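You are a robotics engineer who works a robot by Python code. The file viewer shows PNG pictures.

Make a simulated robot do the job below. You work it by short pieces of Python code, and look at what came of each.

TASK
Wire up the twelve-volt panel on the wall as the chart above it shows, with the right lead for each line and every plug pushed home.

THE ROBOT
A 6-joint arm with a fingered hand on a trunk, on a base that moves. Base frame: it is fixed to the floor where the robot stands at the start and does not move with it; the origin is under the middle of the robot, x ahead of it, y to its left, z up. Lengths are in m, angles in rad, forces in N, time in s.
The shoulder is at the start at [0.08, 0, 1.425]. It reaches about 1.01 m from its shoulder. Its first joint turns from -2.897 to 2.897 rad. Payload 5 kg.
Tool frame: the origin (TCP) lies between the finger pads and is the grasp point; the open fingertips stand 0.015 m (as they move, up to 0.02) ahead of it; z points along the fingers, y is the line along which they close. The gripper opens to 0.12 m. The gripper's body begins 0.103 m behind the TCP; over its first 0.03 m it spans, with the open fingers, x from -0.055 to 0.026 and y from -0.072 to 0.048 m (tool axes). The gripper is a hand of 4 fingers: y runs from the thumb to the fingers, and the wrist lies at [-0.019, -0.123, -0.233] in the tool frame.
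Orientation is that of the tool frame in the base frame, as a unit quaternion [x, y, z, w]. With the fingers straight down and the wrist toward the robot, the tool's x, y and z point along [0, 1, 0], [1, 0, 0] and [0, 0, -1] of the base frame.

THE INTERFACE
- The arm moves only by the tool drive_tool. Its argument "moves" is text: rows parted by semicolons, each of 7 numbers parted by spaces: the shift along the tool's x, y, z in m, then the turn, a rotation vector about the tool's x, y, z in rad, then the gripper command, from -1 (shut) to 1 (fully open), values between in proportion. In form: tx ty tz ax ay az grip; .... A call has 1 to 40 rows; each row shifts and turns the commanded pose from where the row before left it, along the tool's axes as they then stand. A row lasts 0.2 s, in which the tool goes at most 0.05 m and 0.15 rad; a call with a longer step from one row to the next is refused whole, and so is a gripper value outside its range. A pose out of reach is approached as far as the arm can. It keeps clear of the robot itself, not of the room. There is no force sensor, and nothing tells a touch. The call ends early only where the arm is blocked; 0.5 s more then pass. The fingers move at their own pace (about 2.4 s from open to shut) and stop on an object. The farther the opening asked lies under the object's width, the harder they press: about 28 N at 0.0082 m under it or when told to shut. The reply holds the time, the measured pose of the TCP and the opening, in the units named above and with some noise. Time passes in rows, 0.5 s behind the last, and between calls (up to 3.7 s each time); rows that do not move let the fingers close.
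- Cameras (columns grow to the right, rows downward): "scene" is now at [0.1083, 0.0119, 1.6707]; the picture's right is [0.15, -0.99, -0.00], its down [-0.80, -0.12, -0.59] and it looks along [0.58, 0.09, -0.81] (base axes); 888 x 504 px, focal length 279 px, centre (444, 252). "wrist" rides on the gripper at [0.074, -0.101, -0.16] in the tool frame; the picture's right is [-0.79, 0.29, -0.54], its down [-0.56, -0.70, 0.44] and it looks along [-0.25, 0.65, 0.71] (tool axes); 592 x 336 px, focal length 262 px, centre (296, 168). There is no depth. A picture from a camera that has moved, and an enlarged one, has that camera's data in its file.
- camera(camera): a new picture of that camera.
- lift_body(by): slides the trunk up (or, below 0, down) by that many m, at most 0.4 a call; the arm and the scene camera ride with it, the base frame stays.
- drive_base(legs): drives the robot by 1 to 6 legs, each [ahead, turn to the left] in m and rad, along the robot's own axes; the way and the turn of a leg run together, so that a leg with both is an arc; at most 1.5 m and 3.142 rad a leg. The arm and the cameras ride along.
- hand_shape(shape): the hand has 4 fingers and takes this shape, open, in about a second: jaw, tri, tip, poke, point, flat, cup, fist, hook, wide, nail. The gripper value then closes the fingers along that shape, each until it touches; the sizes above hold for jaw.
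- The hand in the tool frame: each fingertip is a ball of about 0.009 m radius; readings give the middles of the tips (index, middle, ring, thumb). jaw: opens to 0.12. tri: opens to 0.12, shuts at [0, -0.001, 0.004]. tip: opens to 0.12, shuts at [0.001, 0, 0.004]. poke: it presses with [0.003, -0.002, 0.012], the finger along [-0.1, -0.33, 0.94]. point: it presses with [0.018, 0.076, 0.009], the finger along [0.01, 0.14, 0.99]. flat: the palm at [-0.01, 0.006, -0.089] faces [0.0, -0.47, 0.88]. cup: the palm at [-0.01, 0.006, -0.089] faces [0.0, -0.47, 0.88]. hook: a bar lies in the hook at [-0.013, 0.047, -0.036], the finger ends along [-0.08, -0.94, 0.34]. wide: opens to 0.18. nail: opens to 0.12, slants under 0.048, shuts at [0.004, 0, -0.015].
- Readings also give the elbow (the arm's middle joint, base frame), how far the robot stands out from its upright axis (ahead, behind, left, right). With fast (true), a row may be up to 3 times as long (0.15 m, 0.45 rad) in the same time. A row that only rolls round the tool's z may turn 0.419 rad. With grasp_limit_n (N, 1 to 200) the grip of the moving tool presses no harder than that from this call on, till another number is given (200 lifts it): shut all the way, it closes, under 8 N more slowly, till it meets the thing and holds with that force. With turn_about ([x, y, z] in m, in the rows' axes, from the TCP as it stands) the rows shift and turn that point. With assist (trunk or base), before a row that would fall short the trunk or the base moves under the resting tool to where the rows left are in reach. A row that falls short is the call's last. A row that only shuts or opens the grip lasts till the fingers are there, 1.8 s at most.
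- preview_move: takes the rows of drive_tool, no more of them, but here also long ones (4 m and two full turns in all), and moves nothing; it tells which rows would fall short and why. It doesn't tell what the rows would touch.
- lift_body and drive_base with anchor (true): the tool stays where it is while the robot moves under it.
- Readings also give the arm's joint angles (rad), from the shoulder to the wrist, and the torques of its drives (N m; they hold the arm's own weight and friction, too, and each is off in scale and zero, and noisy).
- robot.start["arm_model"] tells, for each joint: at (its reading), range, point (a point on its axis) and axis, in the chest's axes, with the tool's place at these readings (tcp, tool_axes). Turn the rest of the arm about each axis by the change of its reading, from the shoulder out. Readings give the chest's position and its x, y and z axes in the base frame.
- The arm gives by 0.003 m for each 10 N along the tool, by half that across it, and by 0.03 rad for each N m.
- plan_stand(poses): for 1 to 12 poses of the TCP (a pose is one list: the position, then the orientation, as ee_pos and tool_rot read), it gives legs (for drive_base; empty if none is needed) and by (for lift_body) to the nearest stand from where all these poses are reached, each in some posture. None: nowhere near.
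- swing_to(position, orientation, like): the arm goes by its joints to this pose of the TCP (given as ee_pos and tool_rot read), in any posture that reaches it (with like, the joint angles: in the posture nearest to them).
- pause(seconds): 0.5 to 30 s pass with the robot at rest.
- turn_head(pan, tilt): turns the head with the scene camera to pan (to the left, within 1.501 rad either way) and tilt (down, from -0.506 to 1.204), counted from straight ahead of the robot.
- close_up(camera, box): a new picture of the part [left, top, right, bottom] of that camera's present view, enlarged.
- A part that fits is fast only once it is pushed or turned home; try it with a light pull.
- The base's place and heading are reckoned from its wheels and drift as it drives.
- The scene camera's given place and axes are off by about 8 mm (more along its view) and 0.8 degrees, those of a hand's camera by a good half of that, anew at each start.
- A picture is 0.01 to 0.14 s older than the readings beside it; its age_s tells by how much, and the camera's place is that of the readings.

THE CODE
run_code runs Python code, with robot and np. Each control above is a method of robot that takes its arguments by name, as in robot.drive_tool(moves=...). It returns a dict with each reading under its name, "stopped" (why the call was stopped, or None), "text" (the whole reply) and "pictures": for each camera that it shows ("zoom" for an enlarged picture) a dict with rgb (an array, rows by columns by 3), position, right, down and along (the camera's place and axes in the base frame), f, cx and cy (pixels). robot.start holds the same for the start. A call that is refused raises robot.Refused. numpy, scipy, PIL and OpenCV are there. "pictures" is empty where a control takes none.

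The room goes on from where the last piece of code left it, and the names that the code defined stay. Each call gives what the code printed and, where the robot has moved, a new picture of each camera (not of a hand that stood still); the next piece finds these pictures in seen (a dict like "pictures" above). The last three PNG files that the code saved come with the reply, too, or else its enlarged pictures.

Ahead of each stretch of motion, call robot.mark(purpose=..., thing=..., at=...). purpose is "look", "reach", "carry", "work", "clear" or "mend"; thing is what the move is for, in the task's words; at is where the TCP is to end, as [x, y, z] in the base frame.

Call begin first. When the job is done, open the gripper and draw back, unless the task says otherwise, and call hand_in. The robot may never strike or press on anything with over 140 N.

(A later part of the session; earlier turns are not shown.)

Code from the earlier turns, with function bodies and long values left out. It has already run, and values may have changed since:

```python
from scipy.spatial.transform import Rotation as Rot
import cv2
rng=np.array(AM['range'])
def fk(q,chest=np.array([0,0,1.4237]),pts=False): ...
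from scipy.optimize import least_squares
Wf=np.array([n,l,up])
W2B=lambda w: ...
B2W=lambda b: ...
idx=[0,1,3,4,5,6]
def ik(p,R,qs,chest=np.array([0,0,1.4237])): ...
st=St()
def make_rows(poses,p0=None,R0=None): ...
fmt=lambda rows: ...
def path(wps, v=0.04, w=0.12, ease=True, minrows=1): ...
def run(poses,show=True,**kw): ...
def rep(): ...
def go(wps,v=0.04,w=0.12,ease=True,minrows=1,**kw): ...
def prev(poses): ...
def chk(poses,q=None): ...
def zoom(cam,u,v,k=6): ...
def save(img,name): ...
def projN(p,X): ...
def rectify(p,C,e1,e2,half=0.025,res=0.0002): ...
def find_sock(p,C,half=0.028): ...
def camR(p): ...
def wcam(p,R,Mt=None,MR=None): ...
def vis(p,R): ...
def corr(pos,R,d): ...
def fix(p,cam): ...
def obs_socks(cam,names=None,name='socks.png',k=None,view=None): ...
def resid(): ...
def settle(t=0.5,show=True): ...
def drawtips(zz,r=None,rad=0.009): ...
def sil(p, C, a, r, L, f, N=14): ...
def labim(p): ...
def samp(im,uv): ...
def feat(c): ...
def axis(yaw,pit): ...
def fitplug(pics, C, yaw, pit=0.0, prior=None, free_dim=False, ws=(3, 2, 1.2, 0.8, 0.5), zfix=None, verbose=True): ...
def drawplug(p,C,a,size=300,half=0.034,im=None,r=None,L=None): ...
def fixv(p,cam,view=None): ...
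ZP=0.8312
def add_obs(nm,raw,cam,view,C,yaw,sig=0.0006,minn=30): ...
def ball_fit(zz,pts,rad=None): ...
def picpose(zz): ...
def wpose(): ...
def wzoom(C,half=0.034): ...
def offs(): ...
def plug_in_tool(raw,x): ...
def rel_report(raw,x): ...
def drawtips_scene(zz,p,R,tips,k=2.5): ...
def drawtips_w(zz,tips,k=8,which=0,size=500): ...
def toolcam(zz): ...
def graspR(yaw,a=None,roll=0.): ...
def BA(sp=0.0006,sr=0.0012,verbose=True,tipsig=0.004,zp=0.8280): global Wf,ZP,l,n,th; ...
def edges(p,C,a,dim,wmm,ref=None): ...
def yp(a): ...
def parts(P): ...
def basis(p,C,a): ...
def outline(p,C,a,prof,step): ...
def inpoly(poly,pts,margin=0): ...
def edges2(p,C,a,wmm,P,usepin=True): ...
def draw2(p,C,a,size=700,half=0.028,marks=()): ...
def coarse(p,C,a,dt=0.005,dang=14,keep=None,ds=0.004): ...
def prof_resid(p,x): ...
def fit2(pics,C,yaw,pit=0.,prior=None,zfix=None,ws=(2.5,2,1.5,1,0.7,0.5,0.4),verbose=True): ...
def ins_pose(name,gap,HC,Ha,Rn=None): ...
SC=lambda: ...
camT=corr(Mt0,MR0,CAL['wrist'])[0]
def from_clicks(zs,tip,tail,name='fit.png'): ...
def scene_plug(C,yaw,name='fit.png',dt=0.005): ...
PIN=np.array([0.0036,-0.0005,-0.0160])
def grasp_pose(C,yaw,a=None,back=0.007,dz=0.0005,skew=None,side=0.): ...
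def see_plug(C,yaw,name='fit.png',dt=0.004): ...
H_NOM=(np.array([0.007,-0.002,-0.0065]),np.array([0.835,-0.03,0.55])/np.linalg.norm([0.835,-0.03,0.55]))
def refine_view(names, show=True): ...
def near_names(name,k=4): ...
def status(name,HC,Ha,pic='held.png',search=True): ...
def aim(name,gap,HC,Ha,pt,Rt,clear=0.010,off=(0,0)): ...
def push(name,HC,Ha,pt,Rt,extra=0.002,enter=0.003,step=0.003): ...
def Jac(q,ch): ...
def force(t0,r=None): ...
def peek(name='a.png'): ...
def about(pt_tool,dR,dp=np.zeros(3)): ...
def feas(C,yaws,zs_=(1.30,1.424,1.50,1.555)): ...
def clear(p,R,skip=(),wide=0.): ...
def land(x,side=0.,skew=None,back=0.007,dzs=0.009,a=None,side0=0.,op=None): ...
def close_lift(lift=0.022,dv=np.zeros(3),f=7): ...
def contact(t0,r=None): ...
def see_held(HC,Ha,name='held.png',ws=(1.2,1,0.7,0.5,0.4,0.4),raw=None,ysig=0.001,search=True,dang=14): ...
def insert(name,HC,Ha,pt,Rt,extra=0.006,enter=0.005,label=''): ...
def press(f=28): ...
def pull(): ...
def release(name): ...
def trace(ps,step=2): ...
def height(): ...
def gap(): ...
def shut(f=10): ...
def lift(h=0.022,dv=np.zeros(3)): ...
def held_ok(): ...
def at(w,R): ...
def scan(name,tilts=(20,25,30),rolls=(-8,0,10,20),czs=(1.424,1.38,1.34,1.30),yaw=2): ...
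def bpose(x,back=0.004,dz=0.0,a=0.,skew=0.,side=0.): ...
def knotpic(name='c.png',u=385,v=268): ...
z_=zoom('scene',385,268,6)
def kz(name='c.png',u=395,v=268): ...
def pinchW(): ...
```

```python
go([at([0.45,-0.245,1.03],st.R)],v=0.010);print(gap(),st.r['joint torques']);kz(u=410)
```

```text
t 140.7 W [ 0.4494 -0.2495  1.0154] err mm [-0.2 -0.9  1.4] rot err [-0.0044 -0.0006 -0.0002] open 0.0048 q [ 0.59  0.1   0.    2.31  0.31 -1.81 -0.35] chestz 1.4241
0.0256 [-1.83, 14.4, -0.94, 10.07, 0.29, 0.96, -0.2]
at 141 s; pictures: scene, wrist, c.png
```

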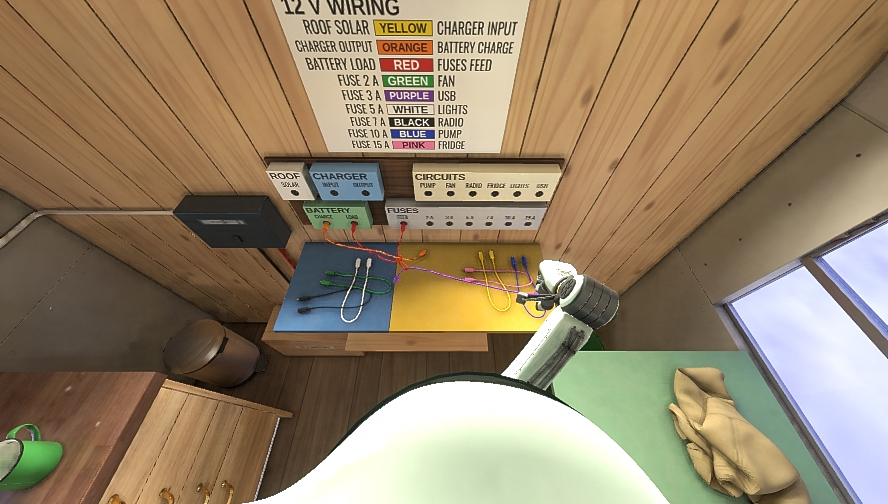

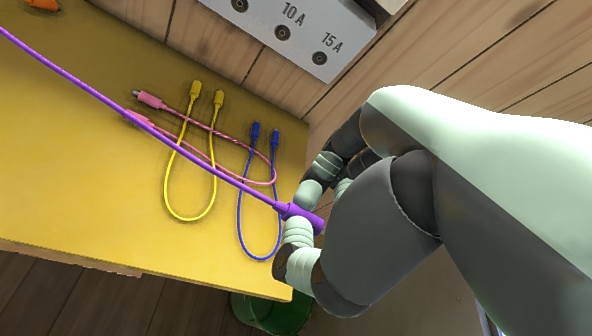

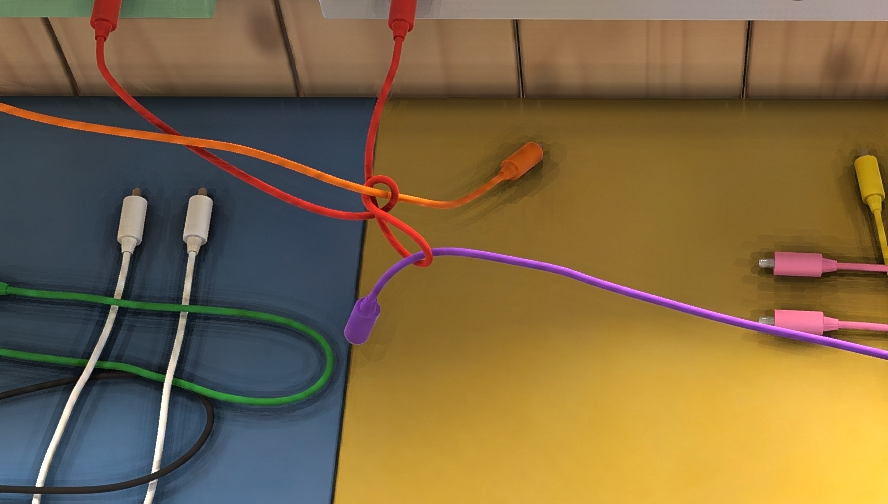

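```python
go([at([0.445,-0.305,1.05],st.R)],v=0.007);print(gap(),st.r['joint torques']);kz(u=415)
```

```text
t 146.4 W [ 0.4455 -0.3086  1.035 ] err mm [0.8 0.  1. ] rot err [-0.0028  0.0005 -0.0002] open 0.0048 q [ 0.72  0.22  0.    2.22  0.38 -1.87 -0.42] chestz 1.4241
0.0245 [-2.55, 17.04, -1.6, 10.17, 0.21, 1.09, -0.28]
at 146 s; pictures: scene, wrist, c.png
```

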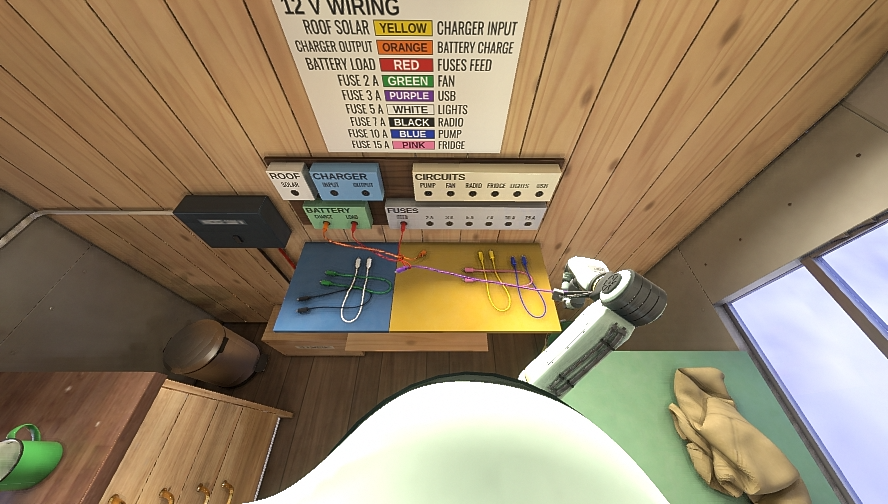

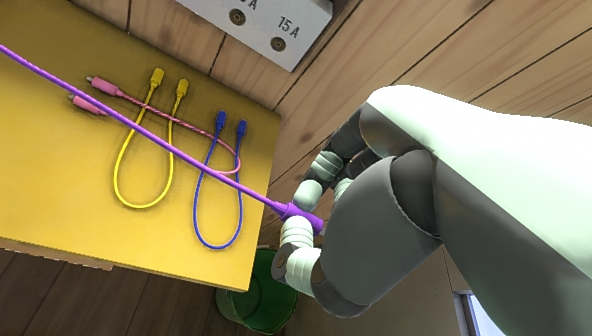

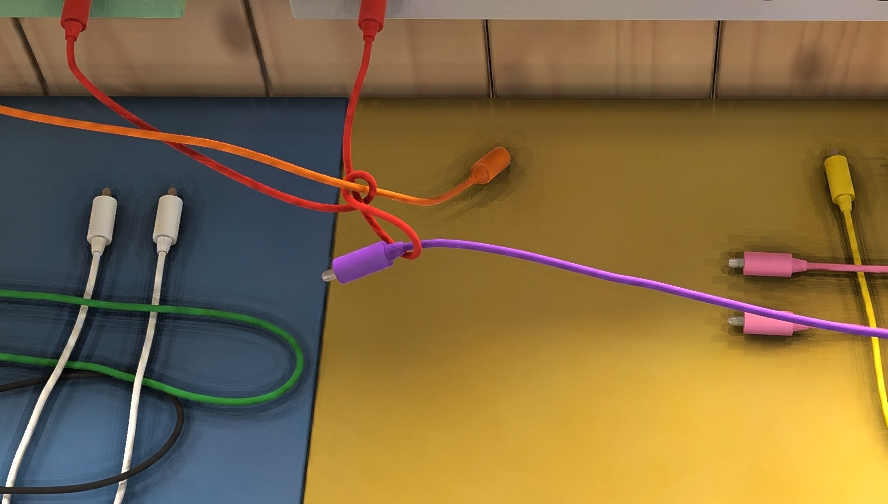

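```python
t0=st.r['joint torques']
go([at([0.442,-0.338,1.06],st.R)],v=0.005);print(gap(),st.r['joint torques'],force(t0));z_=kz(u=415)
save(cv2.resize(z_['rgb'][130:330,300:560],None,fx=3.5,fy=3.5,interpolation=cv2.INTER_LANCZOS4),'b.png')
```

```text
t 148.4 W [ 0.4427 -0.3411  1.0436] err mm [ 1.   0.6 -0.4] rot err [-0.0022  0.0033 -0.003 ] open 0.0036 q [ 0.78  0.28  0.    2.15  0.42 -1.88 -0.46] chestz 1.4241
0.023 [-2.25, 17.91, -1.08, 10.87, 0.18, 1.25, -0.32] [-0.6 -0.4  2. ]
at 148 s; pictures: scene, wrist, c.png, b.png
```

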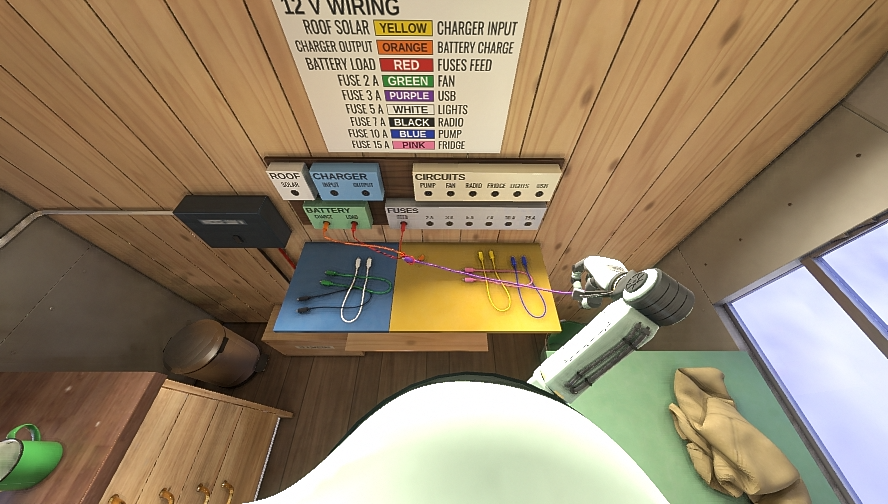

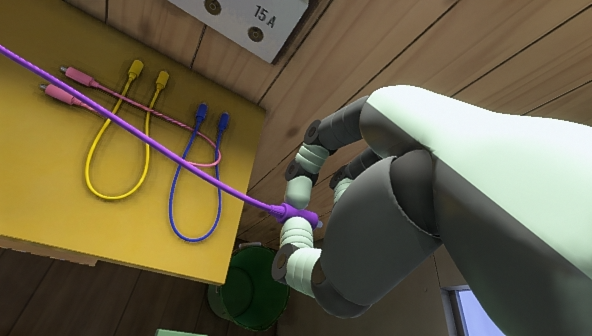

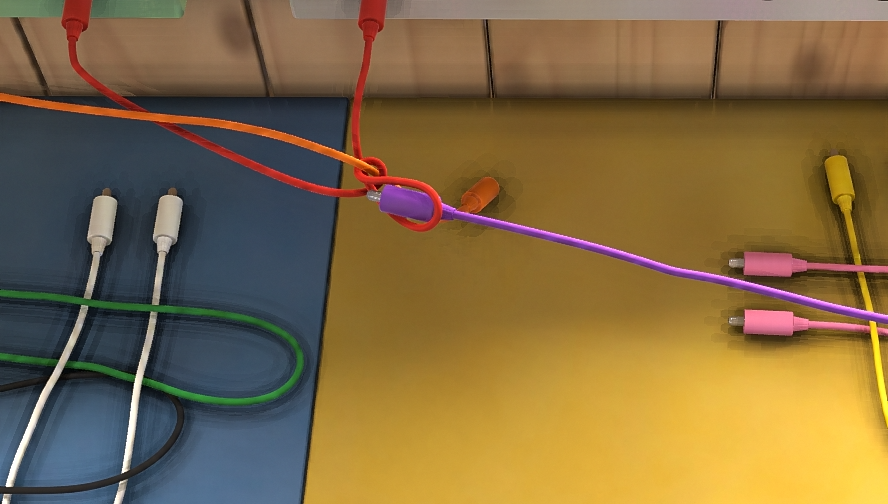

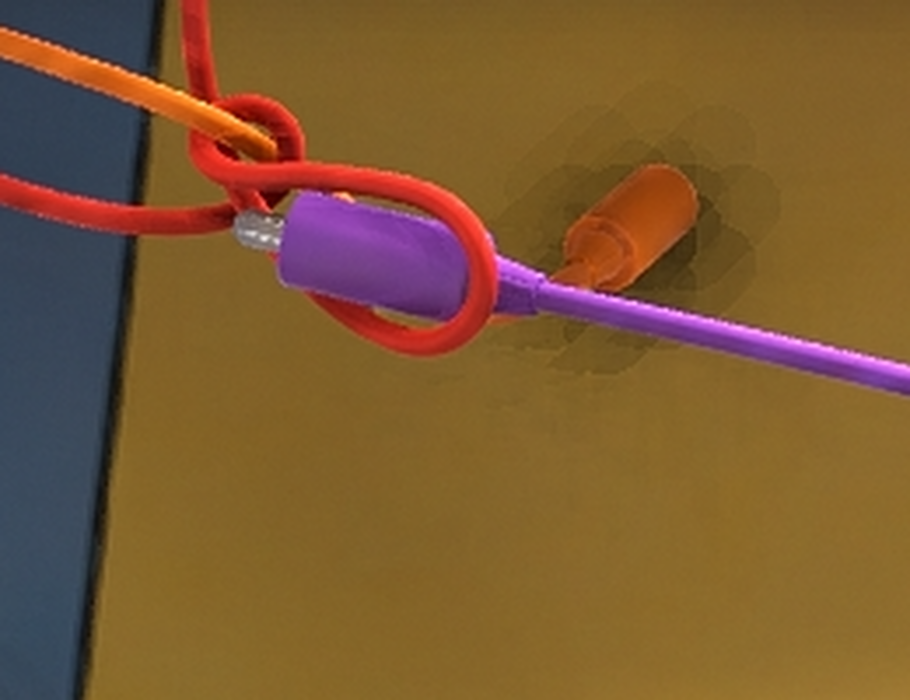

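```python
print(st.r['fingertips']);settle(0.5);print(st.r['fingertips'],force(t0))
save(cv2.resize(zoom('wrist',300,200,3)['rgb'],None,fx=1.5,fy=1.5),'a.png');z_=kz(u=415)
```

```text
[[0.0109, 0.0084, -0.0147], [-0.012, -0.0031, -0.0682], [-0.033, -0.005, -0.0766], [0.0022, -0.0146, -0.0164]]
t 148.9 W [ 0.4426 -0.341   1.0435] err mm [ 1.   0.7 -0.5] rot err [-0.0022  0.0033 -0.003 ] open 0.0035 q [ 0.78  0.28  0.    2.15  0.42 -1.88 -0.46] chestz 1.4241
[[0.0109, 0.0084, -0.0147], [-0.012, -0.0031, -0.0682], [-0.033, -0.005, -0.0766], [0.0036, -0.0154, -0.0145]] [-1.4  0.8  3.6]
at 149 s; pictures: scene, wrist, a.png, c.png
```

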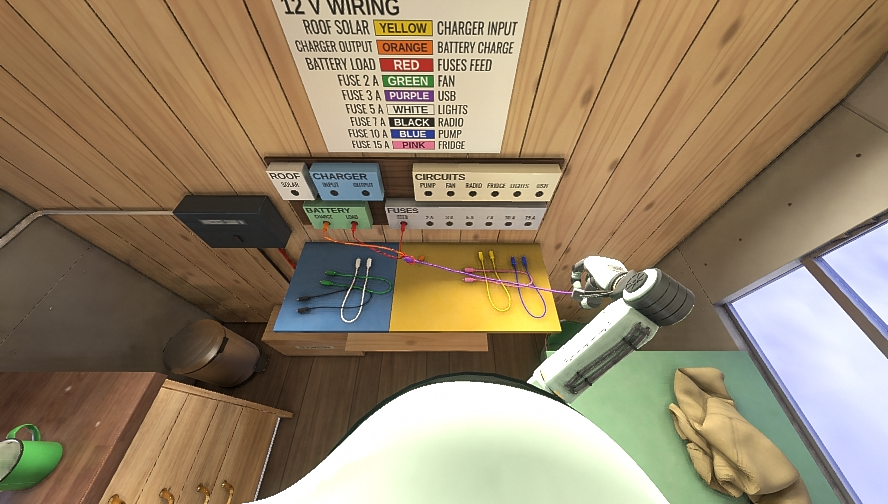

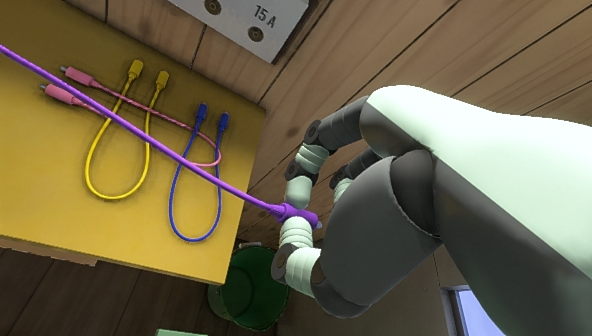

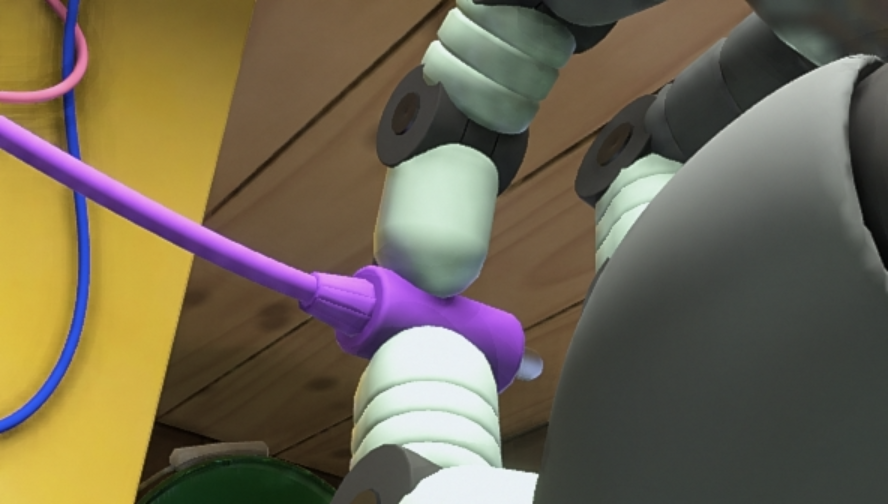

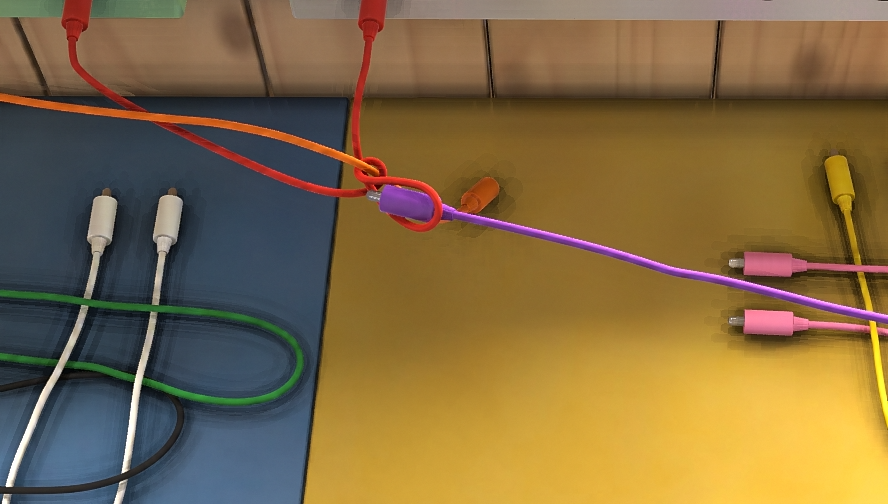

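```python
r=robot.camera(camera='scene')
sc=r['pictures']['scene']
from PIL import Image
Image.fromarray(sc['rgb']).resize((1776,1008),Image.LANCZOS).save('a.png')
r=robot.camera(camera='wrist')
Image.fromarray(r['pictures']['wrist']['rgb']).resize((1184,672),Image.LANCZOS).save('b.png')
print(r['text'])
```

```text
taken
at 149 s; pictures: a.png, b.png
```

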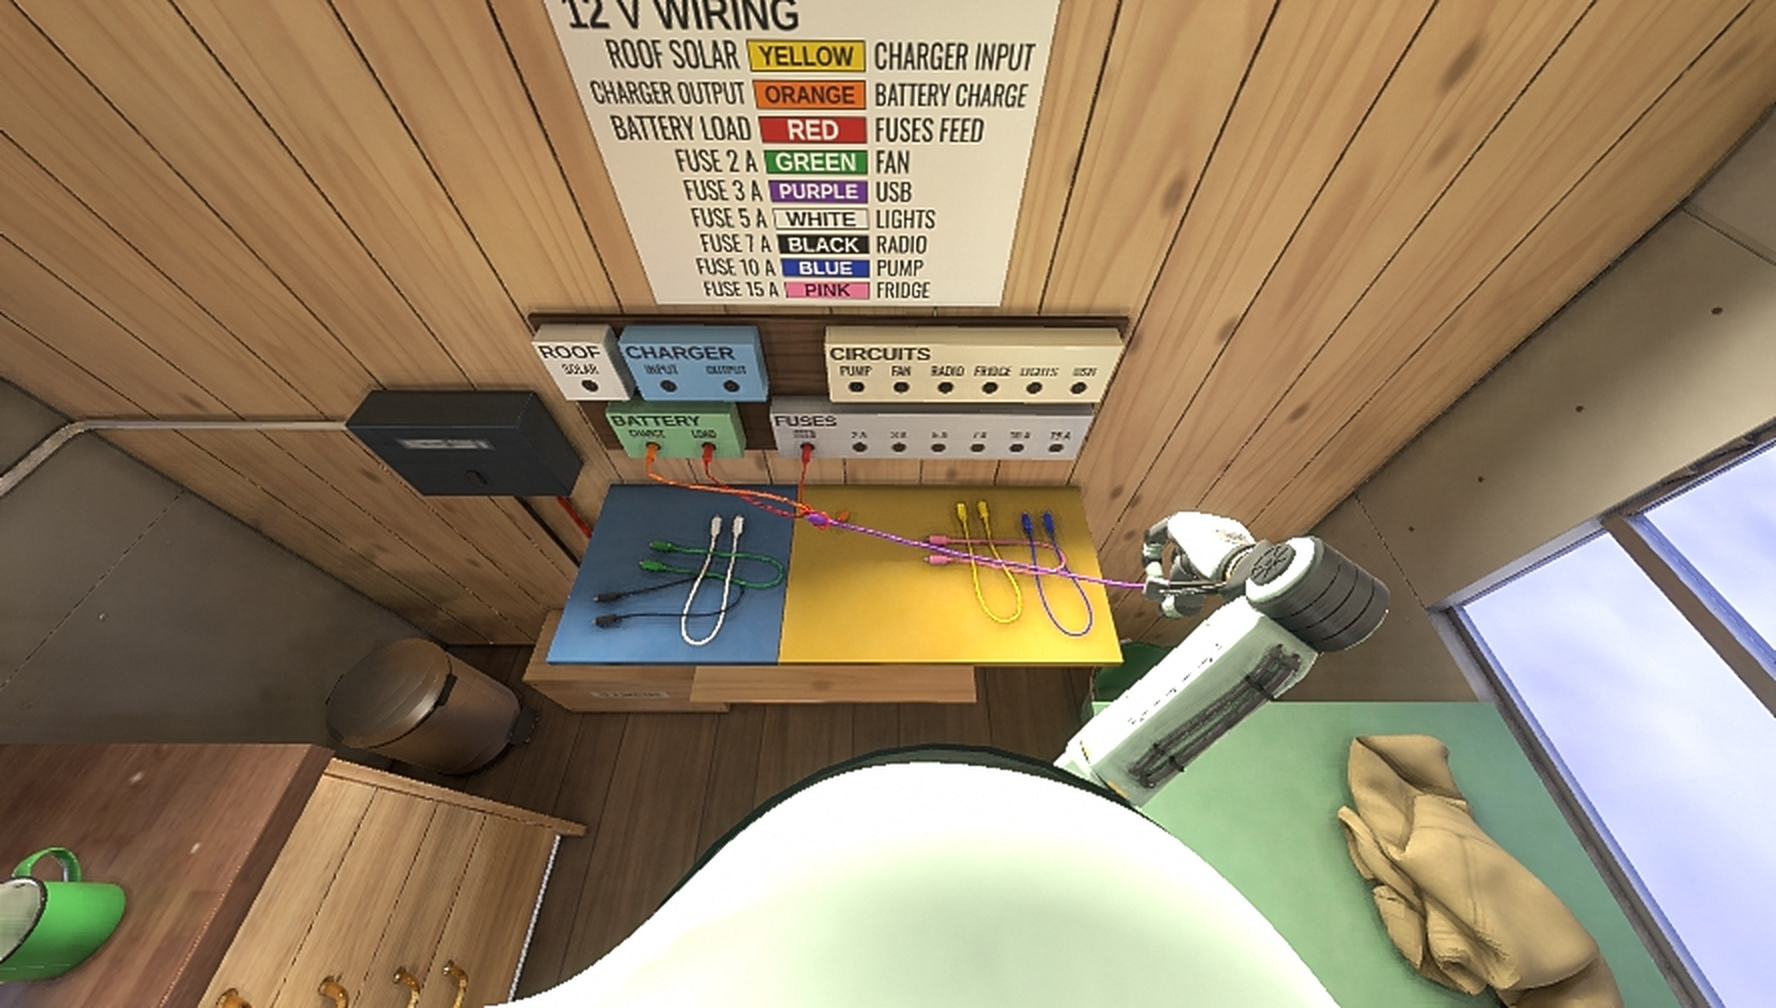

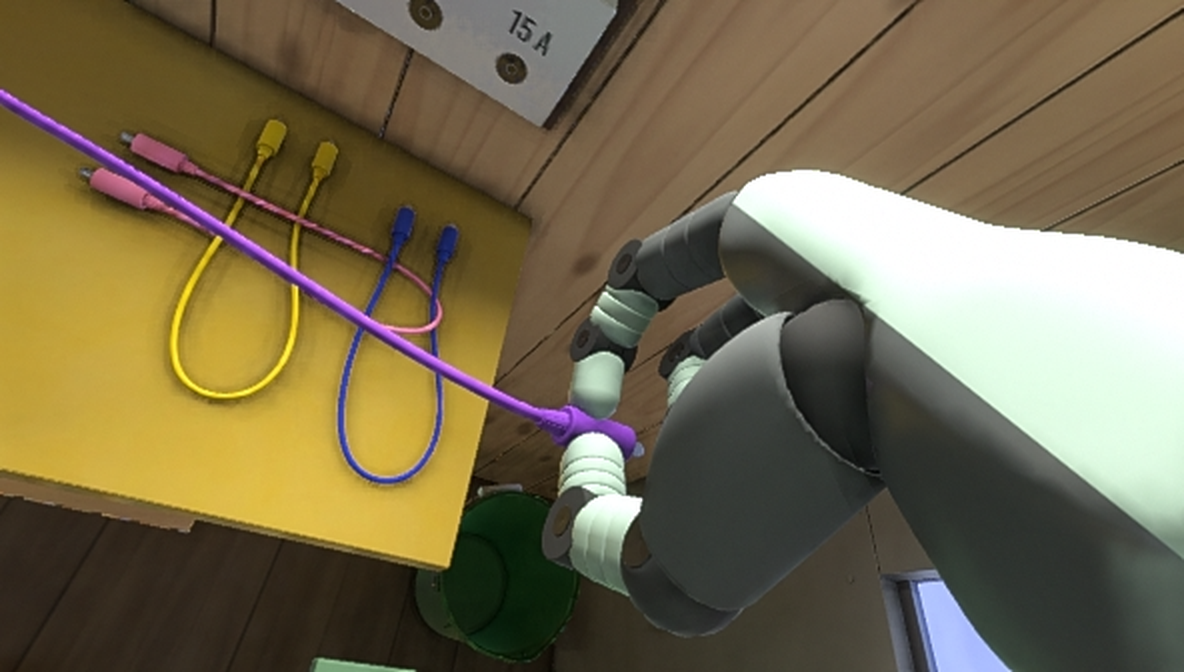

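```python
z_=kz('a.png',400,255)
raw=zoom('wrist',296,212,5);save(raw['rgb'],'b.png')
print(st.r['fingertips'],pinchW(),PIN,H_NOM,camT)
```

```text
[[0.0109, 0.0084, -0.0147], [-0.012, -0.0031, -0.0682], [-0.033, -0.005, -0.0766], [0.0036, -0.0154, -0.0145]] [ 0.442 -0.338  1.06 ] [ 0.0036 -0.0005 -0.016 ] (array([ 0.007 , -0.002 , -0.0065]), array([ 0.8347, -0.03  ,  0.5498])) [ 0.0708 -0.0987 -0.159 ]
at 149 s; pictures: a.png, b.png
```

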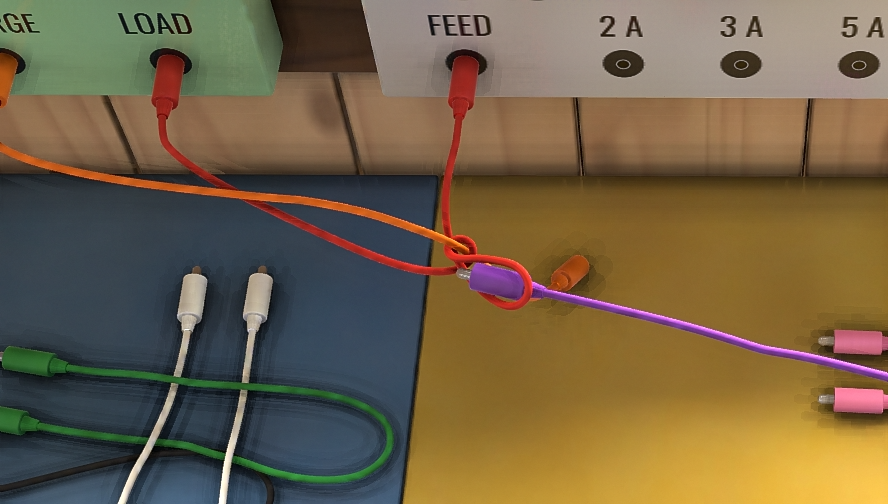

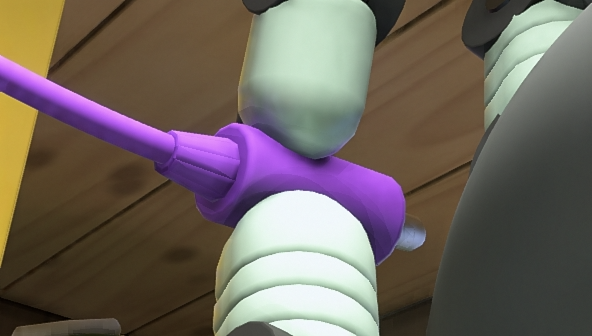

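```python
tgt=at([0.452,-0.365,1.10],st.R)
robot.mark(purpose='mend',thing='draw the purple lead out of the red loop',at=tgt[0].round(3).tolist())
t0=st.r['joint torques']
go([tgt],v=0.012,grasp_limit_n=16)
print(st.r['fingertips'],force(t0))
z_=kz('a.png',410,262)
raw=zoom('wrist',296,212,5);save(raw['rgb'],'b.png')
```

```text
t 150.4 W [ 0.4521 -0.3695  1.0854] err mm [ 0.4 -0.9  1.4] rot err [-0.0022  0.0033 -0.003 ] open 0.004 q [ 0.8   0.41  0.    2.11  0.44 -1.96 -0.44] chestz 1.4241
[[0.0052, 0.0094, -0.0153], [-0.012, -0.0031, -0.0682], [-0.033, -0.005, -0.0766], [0.0059, -0.0161, -0.0159]] [ 0.2 -0.8  0.8]
at 151 s; pictures: scene, wrist, a.png, b.png
```

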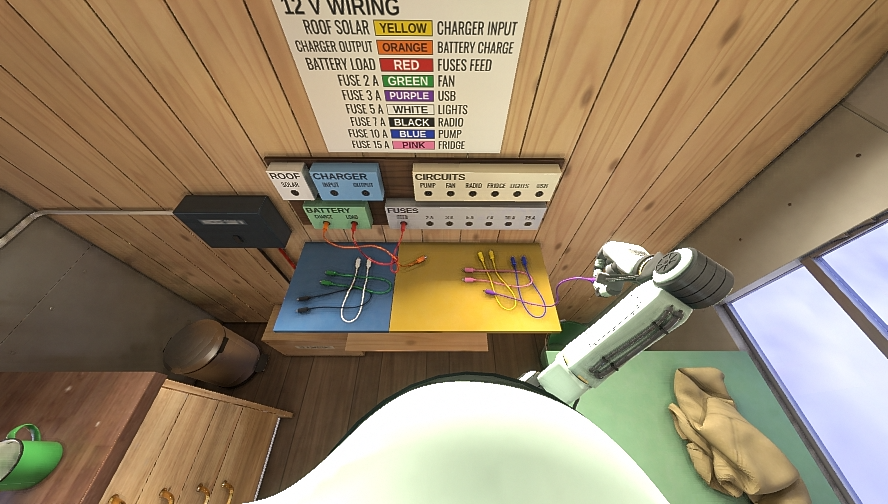

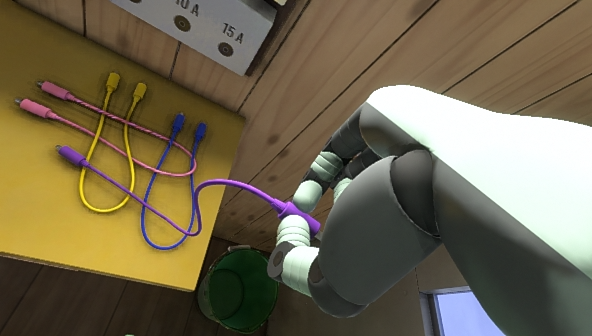

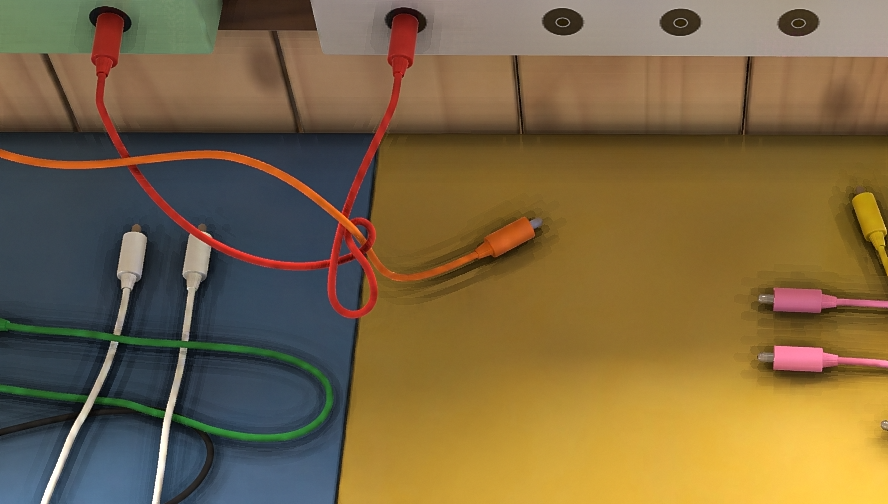

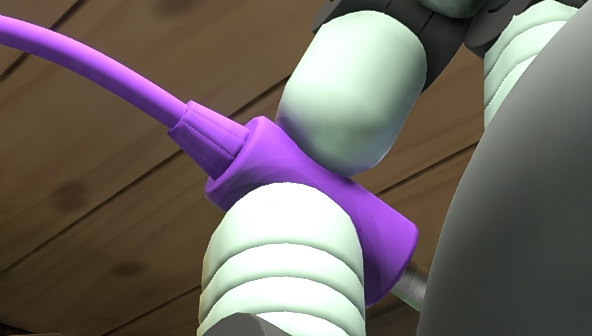

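```python
print([j['range'] for j in robot.start['arm_model']['joints']] if 'joints' in robot.start['arm_model'] else robot.start['arm_model'])
z1=zoom('scene',505,283,6);save(z1['rgb'],'a.png')
q0=np.array(st.r['joint angles']);ch=np.array(st.r['chest position'])
for W in ([0.50,0.0,ZP],[0.50,-0.25,ZP],[0.6,0.05,ZP]):
  for a in (0,15,30):
    out=[]
    for sg in (1,-1):
        q=q0.copy();last=None
        for yw in range(77,77+sg*200,sg*5):
            R=graspR(np.radians(yw),np.radians(a));q2,e=ik(W2B(np.array(W))-R@PIN,R,q,ch)
            if e>1e-3: break
            q=q2;last=yw
        out.append((last,q.round(2).tolist()))
    print(W,a,out)
```

```text
{'at': [0.7772, 0.26948, 0.0, 1.92841, 0.43878, -1.69227, -0.60895], 'range': [[-2.86234, 2.86234], [-1.15192, 2.16421], [0.0, 0.0], [0.03491, 2.56563], [-2.86234, 2.86234], [-2.00713, 2.00713], [-3.00197, 3.00197]], 'point': [[0.0799, 0.0001, 0.1051], [0.0799, 0.0001, 0.0001], [0.1031, -0.0227, -0.1176], [0.1838, -0.1021, -0.382], [0.2628, -0.1798, -0.3495], [0.3962, -0.311, -0.2139], [0.4383, -0.311, -0.2698]], 'axis': [[0.0001, -0.0001, -1.0], [-0.7012, -0.7129, 0.0], [0.0, 0.0, 0.0], [-0.7012, -0.7129, 0.0], [0.5772, -0.5678, 0.5869], [-0.4571, -0.8202, -0.3439], [0.6018, -0.0004, -0.7987]], 'slides': [False, False, False, False, False, False, False], 'tcp': [0.5191, -0.2917, -0.4469], 'tool_axes': [[0.0003, 1.0, -0.0003], [1.0, -0.0003, -0.0001], [-0.0001, -0.0003, -1.0]]}
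[0.5, 0.0, np.float64(0.8280522068428283)] 0 [(167, [0.13, 0.26, 0.0, 1.8, 0.66, -2.0, -1.32]), (22, [-0.45, 0.12, 0.0, 1.96, -0.65, -1.96, 1.57])]
[0.5, 0.0, np.float64(0.8280522068428283)] 15 [(147, [0.18, 0.29, 0.0, 1.73, 0.7, -1.98, -0.95]), (2, [-0.5, 0.09, 0.0, 1.95, -0.69, -1.97, 2.07])]
[0.5, 0.0, np.float64(0.8280522068428283)] 30 [(137, [0.23, 0.34, 0.0, 1.57, 0.8, -2.01, -0.75]), (-13, [-0.59, 0.09, 0.0, 1.88, -0.81, -1.97, 2.52])]
[0.5, -0.25, np.float64(0.8280522068428283)] 0 [(142, [0.63, 0.45, 0.0, 1.54, 0.65, -1.99, -1.42]), (-18, [0.12, 0.31, 0.0, 1.73, -0.65, -2.0, 1.7])]
[0.5, -0.25, np.float64(0.8280522068428283)] 15 [(127, [0.66, 0.51, 0.0, 1.41, 0.69, -1.99, -1.11]), (-33, [0.08, 0.26, 0.0, 1.76, -0.69, -1.96, 2.1])]
[0.5, -0.25, np.float64(0.8280522068428283)] 30 [(117, [0.7, 0.6, 0.0, 1.19, 0.77, -2.0, -0.93]), (-48, [0.01, 0.26, 0.0, 1.68, -0.8, -1.96, 2.55])]
[0.6, 0.05, np.float64(0.8280522068428283)] 0 [(187, [-0.03, 0.61, 0.0, 1.29, 0.64, -1.98, -1.57]), (17, [-0.49, 0.42, 0.0, 1.58, -0.65, -1.97, 1.72])]
[0.6, 0.05, np.float64(0.8280522068428283)] 15 [(202, [-0.1, 1.02, 0.0, 0.49, 0.49, -1.96, -1.8]), (-3, [-0.53, 0.41, 0.0, 1.57, -0.69, -1.98, 2.2])]
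[0.6, 0.05, np.float64(0.8280522068428283)] 30 [(167, [0.01, 1.02, 0.0, 0.39, 0.69, -1.83, -1.31]), (-18, [-0.6, 0.41, 0.0, 1.48, -0.79, -1.98, 2.64])]
at 151 s; pictures: a.png
```

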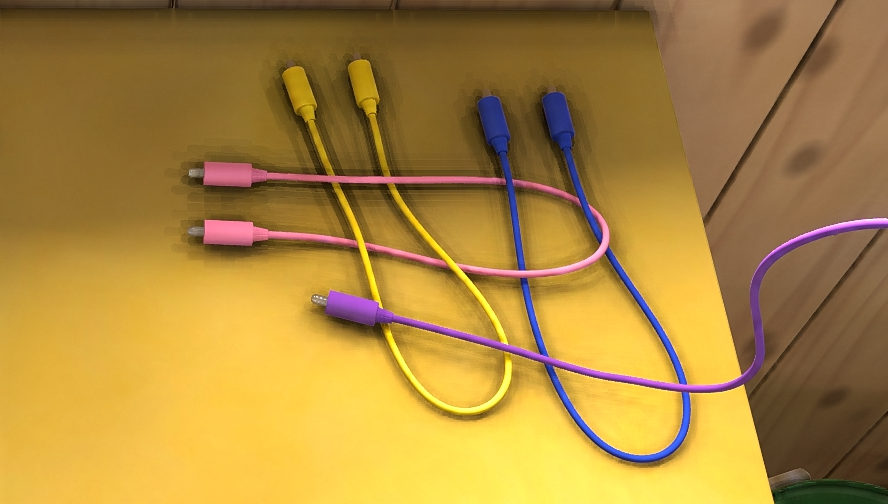

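```python
raw=zoom('wrist',296,212,5);q=toolcam(raw)
def ray(q,u,v):
    d=np.array(q['along'])+np.array(q['right'])*(u-q['cx'])/q['f']+np.array(q['down'])*(v-q['cy'])/q['f'];return np.array(q['position']),d
def ony(q,u,v,y):
    o,d=ray(q,u,v);return o+d*(y-o[1])/d[1]
A=ony(q,185,125,-0.003);B=ony(q,430,297,-0.003);print(A,B,np.linalg.norm(A-B),(B-A)/np.linalg.norm(A-B))
def Ry(yw,a=0,ro=0): return graspR(np.radians(yw),np.radians(a),np.radians(ro))
q0=np.array(st.r['joint angles']);ch=np.array(st.r['chest position'])
print(q0, np.round(Wf@st.R,2))
for W in ([0.49,-0.15,1.29],[0.48,0.0,1.33],[0.48,0.13,1.33],[0.45,0.03,1.15],[0.42,-0.05,1.0]):
    for yw in (77,100):
      o=[]
      for ro in (0,-15,-30,-45):
        R=Ry(yw,0,ro);q_,e=ik(W2B(np.array(W))-R@PIN,R,q0,ch);o.append((ro,round(e*1000),q_[[0,1,3,4,5,6]].round(1).tolist()))
      print(W,yw,o)
print(B2W(Ry(77,0,-30)[:,2]))
```

```text
[ 0.0238 -0.003  -0.0104] [-0.023 -0.003 -0.007] 0.04700710430472739 [-0.9973  0.      0.0737]
[ 0.798  0.408  0.     2.107  0.442 -1.963 -0.436] [[ 0.22  0.97  0.  ]
 [ 0.97 -0.22  0.  ]
 [ 0.    0.   -1.  ]]
[0.49, -0.15, 1.29] 77 [(0, 177, [0.4, 0.5, 2.6, 0.3, -2.0, 0.1]), (-15, 134, [0.5, 0.5, 2.6, 0.5, -2.0, 0.1]), (-30, 117, [0.5, 0.6, 2.6, 0.6, -2.0, 0.1]), (-45, 126, [0.7, 0.4, 2.6, 0.8, -1.6, -0.1])]
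[0.49, -0.15, 1.29] 100 [(0, 174, [0.5, 0.5, 2.6, 0.7, -2.0, -0.1]), (-15, 113, [0.6, 0.5, 2.6, 0.9, -2.0, -0.1]), (-30, 64, [0.7, 0.6, 2.6, 1.0, -2.0, -0.1]), (-45, 59, [0.8, 0.5, 2.6, 1.2, -1.8, -0.2])]
[0.48, 0.0, 1.33] 77 [(0, 224, [-0.3, 0.5, 2.6, -0.5, -2.0, 0.3]), (-15, 182, [-0.5, 0.6, 2.6, -0.8, -2.0, 0.2]), (-30, 156, [-0.6, 0.7, 2.6, -0.9, -2.0, 0.2]), (-45, 158, [-0.7, 0.7, 2.6, -1.1, -1.9, 0.3])]
[0.48, 0.0, 1.33] 100 [(0, 215, [0.2, 0.5, 2.6, 0.6, -2.0, 0.1]), (-15, 170, [0.3, 0.6, 2.6, 0.8, -2.0, 0.1]), (-30, 144, [0.3, 0.6, 2.6, 0.9, -2.0, 0.1]), (-45, 147, [0.4, 0.6, 2.6, 1.0, -1.9, 0.0])]
[0.48, 0.13, 1.33] 77 [(0, 207, [-0.8, 0.5, 2.6, -0.8, -2.0, 0.4]), (-15, 148, [-0.9, 0.6, 2.6, -1.0, -2.0, 0.4]), (-30, 100, [-1.0, 0.6, 2.6, -1.2, -2.0, 0.3]), (-45, 90, [-1.0, 0.6, 2.6, -1.3, -1.9, 0.4])]
[0.48, 0.13, 1.33] 100 [(0, 209, [-0.5, 0.5, 2.6, -0.1, -2.0, 0.2]), (-15, 168, [-0.6, 0.6, 2.6, -0.4, -2.0, 0.2]), (-30, 146, [-0.7, 0.7, 2.6, -0.6, -2.0, 0.2]), (-45, 153, [-0.8, 0.7, 2.6, -0.7, -2.0, 0.2])]
[0.45, 0.03, 1.15] 77 [(0, 130, [-0.3, 0.2, 2.6, -0.3, -2.0, 0.4]), (-15, 117, [-0.6, 0.2, 2.6, -0.6, -2.0, 0.5]), (-30, 112, [-0.8, -0.0, 2.6, -1.0, -1.6, 0.9]), (-45, 79, [-0.8, -0.3, 2.6, -1.3, -1.3, 1.3])]
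[0.45, 0.03, 1.15] 100 [(0, 124, [-0.1, 0.2, 2.6, 0.2, -2.0, 0.0]), (-15, 117, [0.1, 0.3, 2.6, 0.4, -2.0, 0.0]), (-30, 121, [0.2, -0.1, 2.6, 0.8, -1.4, -0.4]), (-45, 85, [0.1, -0.4, 2.6, 1.1, -0.8, -0.8])]
[0.42, -0.05, 1.0] 77 [(0, 49, [0.0, -0.0, 2.6, -0.0, -1.9, 0.2]), (-15, 55, [-0.0, -0.3, 2.6, -0.1, -1.3, 0.3]), (-30, 26, [-0.0, -0.5, 2.6, -0.2, -0.8, 0.4]), (-45, 0, [-0.1, -0.6, 2.5, -0.8, -0.5, 0.9])]
[0.42, -0.05, 1.0] 100 [(0, 33, [0.2, 0.0, 2.6, 0.4, -2.0, -0.2]), (-15, 35, [0.4, -0.2, 2.6, 0.6, -1.6, -0.5]), (-30, 11, [0.5, -0.4, 2.6, 0.9, -1.3, -0.8]), (-45, 0, [0.6, -0.4, 2.5, 1.3, -1.2, -1.1])]
[ 0.4872 -0.1125 -0.866 ]
at 151 s; pictures: 494_zoom.png
```

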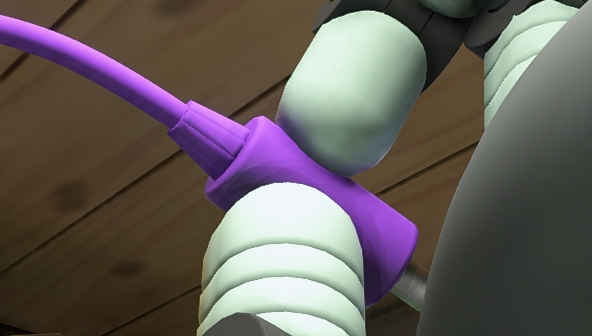

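```python
print([k for k in st.r.keys()])
print(st.r['text'][:1500])
def margin(q): return np.min(np.minimum(q-rng[:,0],rng[:,1]-q)[idx])
for cz in (1.424,1.555):
  ch_=np.array([0,0,cz])
  for W in ([0.50,-0.15,1.30],[0.50,0.0,1.32],[0.50,0.12,1.32],[0.46,0.0,1.12]):
    o=[]
    for yw in (77,110,140):
      for a in (-60,-40,-20,0,20,40,60):
        for ro in (0,-25,-50):
          R=Ry(yw,a,ro);q_,e=ik(W2B(np.array(W))-R@PIN,R,q0,ch_)
          if e<1e-3: o.append((yw,a,ro,round(margin(q_),2)))
    print(cz,W,[(a,b,c,float(d)) for a,b,c,d in o])
```

```text
['stopped', 'text', 'time', 'ee_pos', 'tool_rot', 'opening', 'shape', 'fingertips', 'joint angles', 'joint torques', 'elbow', "joints allow a turn about the tool's z of", 'trunk travel left (down, up)', 'robot x, y, heading', 'stands out', 'chest position', 'chest axes', 'head pan, tilt', 'pictures']
time: 150.4
ee_pos: [0.5028, -0.2969, 1.0854]
tool_rot: [0.734, 0.679, -0.002, 0.0]
opening: 0.004
shape: nail
fingertips: [[0.0052, 0.0094, -0.0153], [-0.012, -0.0031, -0.0682], [-0.033, -0.005, -0.0766], [0.0059, -0.0161, -0.0159]]
joint angles: [0.798, 0.408, 0.0, 2.107, 0.442, -1.963, -0.436]
joint torques: [-2.01, 20.49, -1.71, 10.17, 0.47, 1.07, -0.22]
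elbow: [0.2172, -0.1451, 1.0655]
joints allow a turn about the tool's z of: [1.222, -0.175]
trunk travel left (down, up): [-0.704, 0.136]
robot x, y, heading: [0.0028, 0.0027, -0.002]
stands out: [0.566, 0.296, 0.338, 0.363]
chest position: [0.0008, -0.0004, 1.4241]
chest axes: [[1.0, -0.0001, -0.0001], [0.0001, 1.0, 0.0002], [0.0001, -0.0002, 1.0]]
head pan, tilt: [0.154, 0.944]
1.424 [0.5, -0.15, 1.3] [(77, 60, -25, 0.12), (77, 60, -50, 0.19), (110, 20, -50, 0.14), (110, 40, -50, 0.09), (110, 60, -50, 0.01), (140, -20, -50, 0.07), (140, 0, -50, 0.02)]
1.424 [0.5, 0.0, 1.32] [(77, -60, -25, 0.04), (77, -60, -50, 0.09), (110, 40, -50, 0.05), (110, 60, -25, 0.01), (110, 60, -50, 0.24), (140, 20, -50, 0.07)]
1.424 [0.5, 0.12, 1.32] [(77, -60, -50, 0.13), (77, -40, -50, 0.12), (110, 60, -25, 0.06), (110, 60, -50, 0.13), (140, 20, -50, 0.05), (140, 40, -50, 0.15), (140, 60, -50, 0.09)]
1.424 [0.46, 0.0, 1.12] [(77, -60, -25, 0.0), (77, -60, -50, 0.09), (77, -40, -50, 0.11), (77, 40, -50, 0.0), (77, 60, -25, 0.04), (77, 60, -50, 0.21), (110, -60, -50, 0.05), (110, 20, -50, 0.06), (110, 40, -50, 0.2), (110, 60, -50, 0.05), (140, 0, -50, 0.15)]
1.555 [0.5, -0.15, 1.3] [(77, -60, -25, 0.03), (77, -60, -50, 0.15), (77, 40, -25, 0.06), (77, 40, -50, 0.16), (77, 60, -25, 0.19), (77, 60, -50, 0.35), (110, 0, -50, 0.08), (110, 20, -50, 0.18), (110, 40, -50, 0.03), (140, -60, -50, 0.01), (140, -40, -50, 0.07), (140, -20, -50, 0.2)]
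1.555 [0.5, 0.0, 1.32] [(77, -60, -25, 0.05), (77, -60, -50, 0.2), (77, -40, -50, 0.04), (77, 60, -50, 0.11), (110, 40, -50, 0.22), (110, 60, -25, 0.0), (110, 60, -50, 0.15), (140, 0, -50, 0.11), (140, 20, -50, 0.03)]
1.555 [0.5, 0.12, 1.32] [(77, -60, -50, 0.01), (77, -40, -50, 0.13), (77, -20, -50, 0.04), (77, 60, -50, 0.02), (110, -60, -25, 0.02), (110, -60, -50, 0.13), (110, 40, -25, 0.0), (110, 40, -50, 0.09), (110, 60, -25, 0.21), (110, 60, -50, 0.33), (140, 20, -50, 0.2), (140, 40, -50, 0.1)]
1.555 [0.46, 0.0, 1.12] [(77, -60, -25, 0.01), (77, -40, -25, 0.17), (77, -40, -50, 0.45), (77, -20, -25, 0.06), (77, -20, -50, 0.28), (77, 0, -50, 0.2), (77, 20, -25, 0.01), (77, 20, -50, 0.23), (77, 40, 0, 0.09), (77, 40, -25, 0.16), (77, 40, -50, 0.38), (77, 60, 0, 0.27), (77, 60, -25, 0.39), (77, 60, -50, 0.49), (110, -60, 0, 0.13), (110, -60, -25, 0.22), (110, -60, -50, 0.44), (110, -40, -25, 0.04), (110, -40, -50, 0.27), (110, -20, -50, 0.2), (110, 0, 0, 0.0), (110, 0, -25, 0.02), (110, 0, -50, 0.25), (110, 20, -25, 0.19), (110, 20, -50, 0.4), (110, 40, -25, 0.11), (110, 40, -50, 0.17), (140, -60, -25, 0.13), (140, -40, -25, 0.05), (140, -40, -50, 0.29), (140, -20, -25, 0.08), (140, -20, -50, 0.33), (140, 0, -25, 0.08), (140, 0, -50, 0.19)]
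at 151 s; pictures: none, as the robot has not moved
```

```python
qA=np.array([-0.3,.3,0,1.6,-.8,-1.7,2.3])
for cz in (1.424,1.555):
  ch_=np.array([0,0,cz])
  for W in ([0.60,-0.2,1.32],[0.60,0.0,1.32],[0.60,0.2,1.32],[0.54,-0.2,1.32],[0.54,0.0,1.32],[0.54,0.2,1.32],[0.55,0.0,1.15]):
    o=[]
    for yw in (0,30,60):
      for a in (35,50,65,80):
        for ro in (0,):
          R=Ry(yw,a,ro);q_,e=ik(W2B(np.array(W))-R@PIN,R,qA,ch_)
          if e<1e-3: o.append((yw,a,round(margin(q_),2)))
    print(cz,W,[(a,b,float(d)) for a,b,d in o])
for cz in (1.424,1.555):
 ch_=np.array([0,0,cz])
 for W in ([0.50,0.0,ZP],[0.55,-0.34,ZP],[0.52,0.12,ZP],[0.6,0.05,ZP]):
  for a in (0,30):
    out=[]
    for sg in (1,-1):
        q=q0.copy();last=None
        for yw in range(77,77+sg*200,sg*5):
            R=graspR(np.radians(yw),np.radians(a));q2,e=ik(W2B(np.array(W))-R@PIN,R,q,ch_)
            if e>1e-3: break
            q=q2;last=yw
        out.append(last)
    print(cz,np.round(W,2),a,out)
```

```text
1.424 [0.6, -0.2, 1.32] [(60, 65, 0.04), (60, 80, 0.26)]
1.424 [0.6, 0.0, 1.32] []
1.424 [0.6, 0.2, 1.32] [(0, 80, 0.1), (30, 65, 0.01), (30, 80, 0.0)]
1.424 [0.54, -0.2, 1.32] [(60, 80, 0.18)]
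1.424 [0.54, 0.0, 1.32] []
1.424 [0.54, 0.2, 1.32] [(0, 80, 0.03)]
1.424 [0.55, 0.0, 1.15] [(0, 65, 0.02), (0, 80, 0.1), (60, 80, 0.09)]
1.555 [0.6, -0.2, 1.32] [(0, 50, 0.04), (0, 65, 0.03), (0, 80, 0.09), (30, 50, 0.04), (30, 65, 0.07), (30, 80, 0.14), (60, 50, 0.04), (60, 65, 0.22), (60, 80, 0.38)]
1.555 [0.6, 0.0, 1.32] [(0, 65, 0.08), (0, 80, 0.14), (60, 50, 0.0), (60, 65, 0.05), (60, 80, 0.13)]
1.555 [0.6, 0.2, 1.32] [(0, 80, 0.15), (30, 50, 0.03), (30, 65, 0.12), (30, 80, 0.17), (60, 50, 0.03), (60, 65, 0.04), (60, 80, 0.1)]
1.555 [0.54, -0.2, 1.32] [(30, 80, 0.02), (60, 65, 0.13), (60, 80, 0.29)]
1.555 [0.54, 0.0, 1.32] [(0, 80, 0.01)]
1.555 [0.54, 0.2, 1.32] [(0, 80, 0.06), (30, 80, 0.05)]
1.555 [0.55, 0.0, 1.15] [(0, 50, 0.19), (0, 65, 0.3), (0, 80, 0.03), (30, 35, 0.07), (30, 50, 0.09), (30, 65, 0.17), (30, 80, 0.31), (60, 35, 0.09), (60, 50, 0.16), (60, 65, 0.27), (60, 80, 0.42)]
1.424 [0.5  0.   0.83] 0 [167, 22]
1.424 [0.5  0.   0.83] 30 [137, -13]
1.424 [ 0.55 -0.34  0.83] 0 [167, -38]
1.424 [ 0.55 -0.34  0.83] 30 [102, -73]
1.424 [0.52 0.12 0.83] 0 [187, 32]
1.424 [0.52 0.12 0.83] 30 [157, -3]
1.424 [0.6  0.05 0.83] 0 [187, 17]
1.424 [0.6  0.05 0.83] 30 [162, -18]
1.555 [0.5  0.   0.83] 0 [272, -23]
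1.555 [0.5  0.   0.83] 30 [152, -23]
1.555 [ 0.55 -0.34  0.83] 0 [117, -28]
1.555 [ 0.55 -0.34  0.83] 30 [None, None]
1.555 [0.52 0.12 0.83] 0 [227, -33]
1.555 [0.52 0.12 0.83] 30 [157, -8]
1.555 [0.6  0.05 0.83] 0 [182, -8]
1.555 [0.6  0.05 0.83] 30 [122, -18]
at 151 s; pictures: none, as the robot has not moved
```

```python
def adapt(Wp,R,q,ch,m=0.06,wr=0.02):
    p=W2B(np.array(Wp,float));lo=rng[idx,0]+m;hi=rng[idx,1]-m
    def f(x):
        q_=np.zeros(7);q_[idx]=x;pp,RR=fk(q_,ch)
        return np.r_[pp+RR@PIN-p,wr*Rot.from_matrix(RR@R.T).as_rotvec()]
    s=least_squares(f,np.clip(np.array(q)[idx],lo+1e-3,hi-1e-3),bounds=(lo,hi),xtol=1e-7,ftol=1e-9,max_nfev=80)
    q_=np.zeros(7);q_[idx]=s.x;pp,RR=fk(q_,ch)
    return RR,q_,np.degrees(Rot.from_matrix(RR@R.T).magnitude()),np.linalg.norm(s.fun[:3])
def soft(ps,ch=None,q=None,m=0.06,keep_last=True,show=True):
    # lean the hand where the joints would reach their limits
    q=np.array(st.r['joint angles']) if q is None else q;ch=np.array(st.r['chest position']) if ch is None else ch;out=[];dev=[];Q=[]
    for p,R,g in ps:
        w=B2W(p+R@PIN);R2,q,d,e=adapt(w,R,q,ch,m);dev.append(d);Q.append(q)
        if d<0.3: R2=R
        out.append((W2B(w)-R2@PIN,R2,g))
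    if keep_last: out[-1]=ps[-1]
    Q=np.array(Q)
    if show: print('lean',np.round(dev).astype(int).tolist(),'max dq',np.abs(np.diff(Q,axis=0)).max(0).round(2),'end q',Q[-1].round(2))
    return out
wps=[at([0.475,-0.22,1.0],Ry(100)),at([0.47,-0.06,0.93],Ry(130)),at([0.47,0.06,0.875],Ry(160)),at([0.515,0.09,0.845],Ry(172))]
ps=path(wps,v=0.035,w=0.12)
for cz in (1.424,1.47,1.51): print(cz);o=soft(ps,np.array([0,0,cz]))
```

```text
1.424
lean [14, 13, 12, 10, 9, 7, 6, 6, 5, 4, 4, 3, 3, 2, 2, 2, 2, 1, 1] max dq [0.07 0.08 0.   0.13 0.02 0.   0.07] end q [-0.08  0.29  0.    1.82  0.65 -1.95 -1.2 ]
1.47
lean [8, 7, 5, 4, 2, 1, 0, 0, 0, 0, 0, 0, 0, 0, 0, 0, 0, 0, 0] max dq [0.07 0.08 0.   0.13 0.02 0.01 0.08] end q [-0.08  0.29  0.    1.68  0.65 -1.85 -1.28]
1.51
lean [3, 2, 0, 0, 0, 0, 0, 0, 0, 0, 0, 0, 0, 0, 0, 0, 0, 0, 0] max dq [0.07 0.09 0.   0.14 0.02 0.03 0.08] end q [-0.08  0.3   0.    1.54  0.65 -1.76 -1.35]
at 151 s; pictures: none, as the robot has not moved
```

```python
wps=[at([0.465,-0.24,1.0],Ry(100)),at([0.455,-0.07,0.925],Ry(130)),at([0.465,0.055,0.872],Ry(160)),at([0.515,0.095,ZP+0.012],Ry(174))]
ps=soft(path(wps,v=0.035,w=0.12),m=0.035)
rows=make_rows(ps);print(max(np.linalg.norm(x[:3]) for x in rows),max(np.linalg.norm(x[3:6]) for x in rows))
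print(prev(ps))
```

```text
lean [13, 12, 10, 9, 7, 6, 6, 5, 4, 4, 3, 2, 2, 1, 1, 1, 0, 0, 0] max dq [0.08 0.08 0.   0.13 0.01 0.01 0.07] end q [-0.09  0.3   0.    1.78  0.65 -1.96 -1.23]
0.033772618601797894 0.22523659142187274
every row is in reach
fingertips at the last pose, as now bent (base frame): [[0.492, 0.181, 0.84], [0.51, 0.17, 0.894], [0.531, 0.169, 0.902], [0.493, 0.156, 0.841]]
at 151 s; pictures: scene, wrist
```

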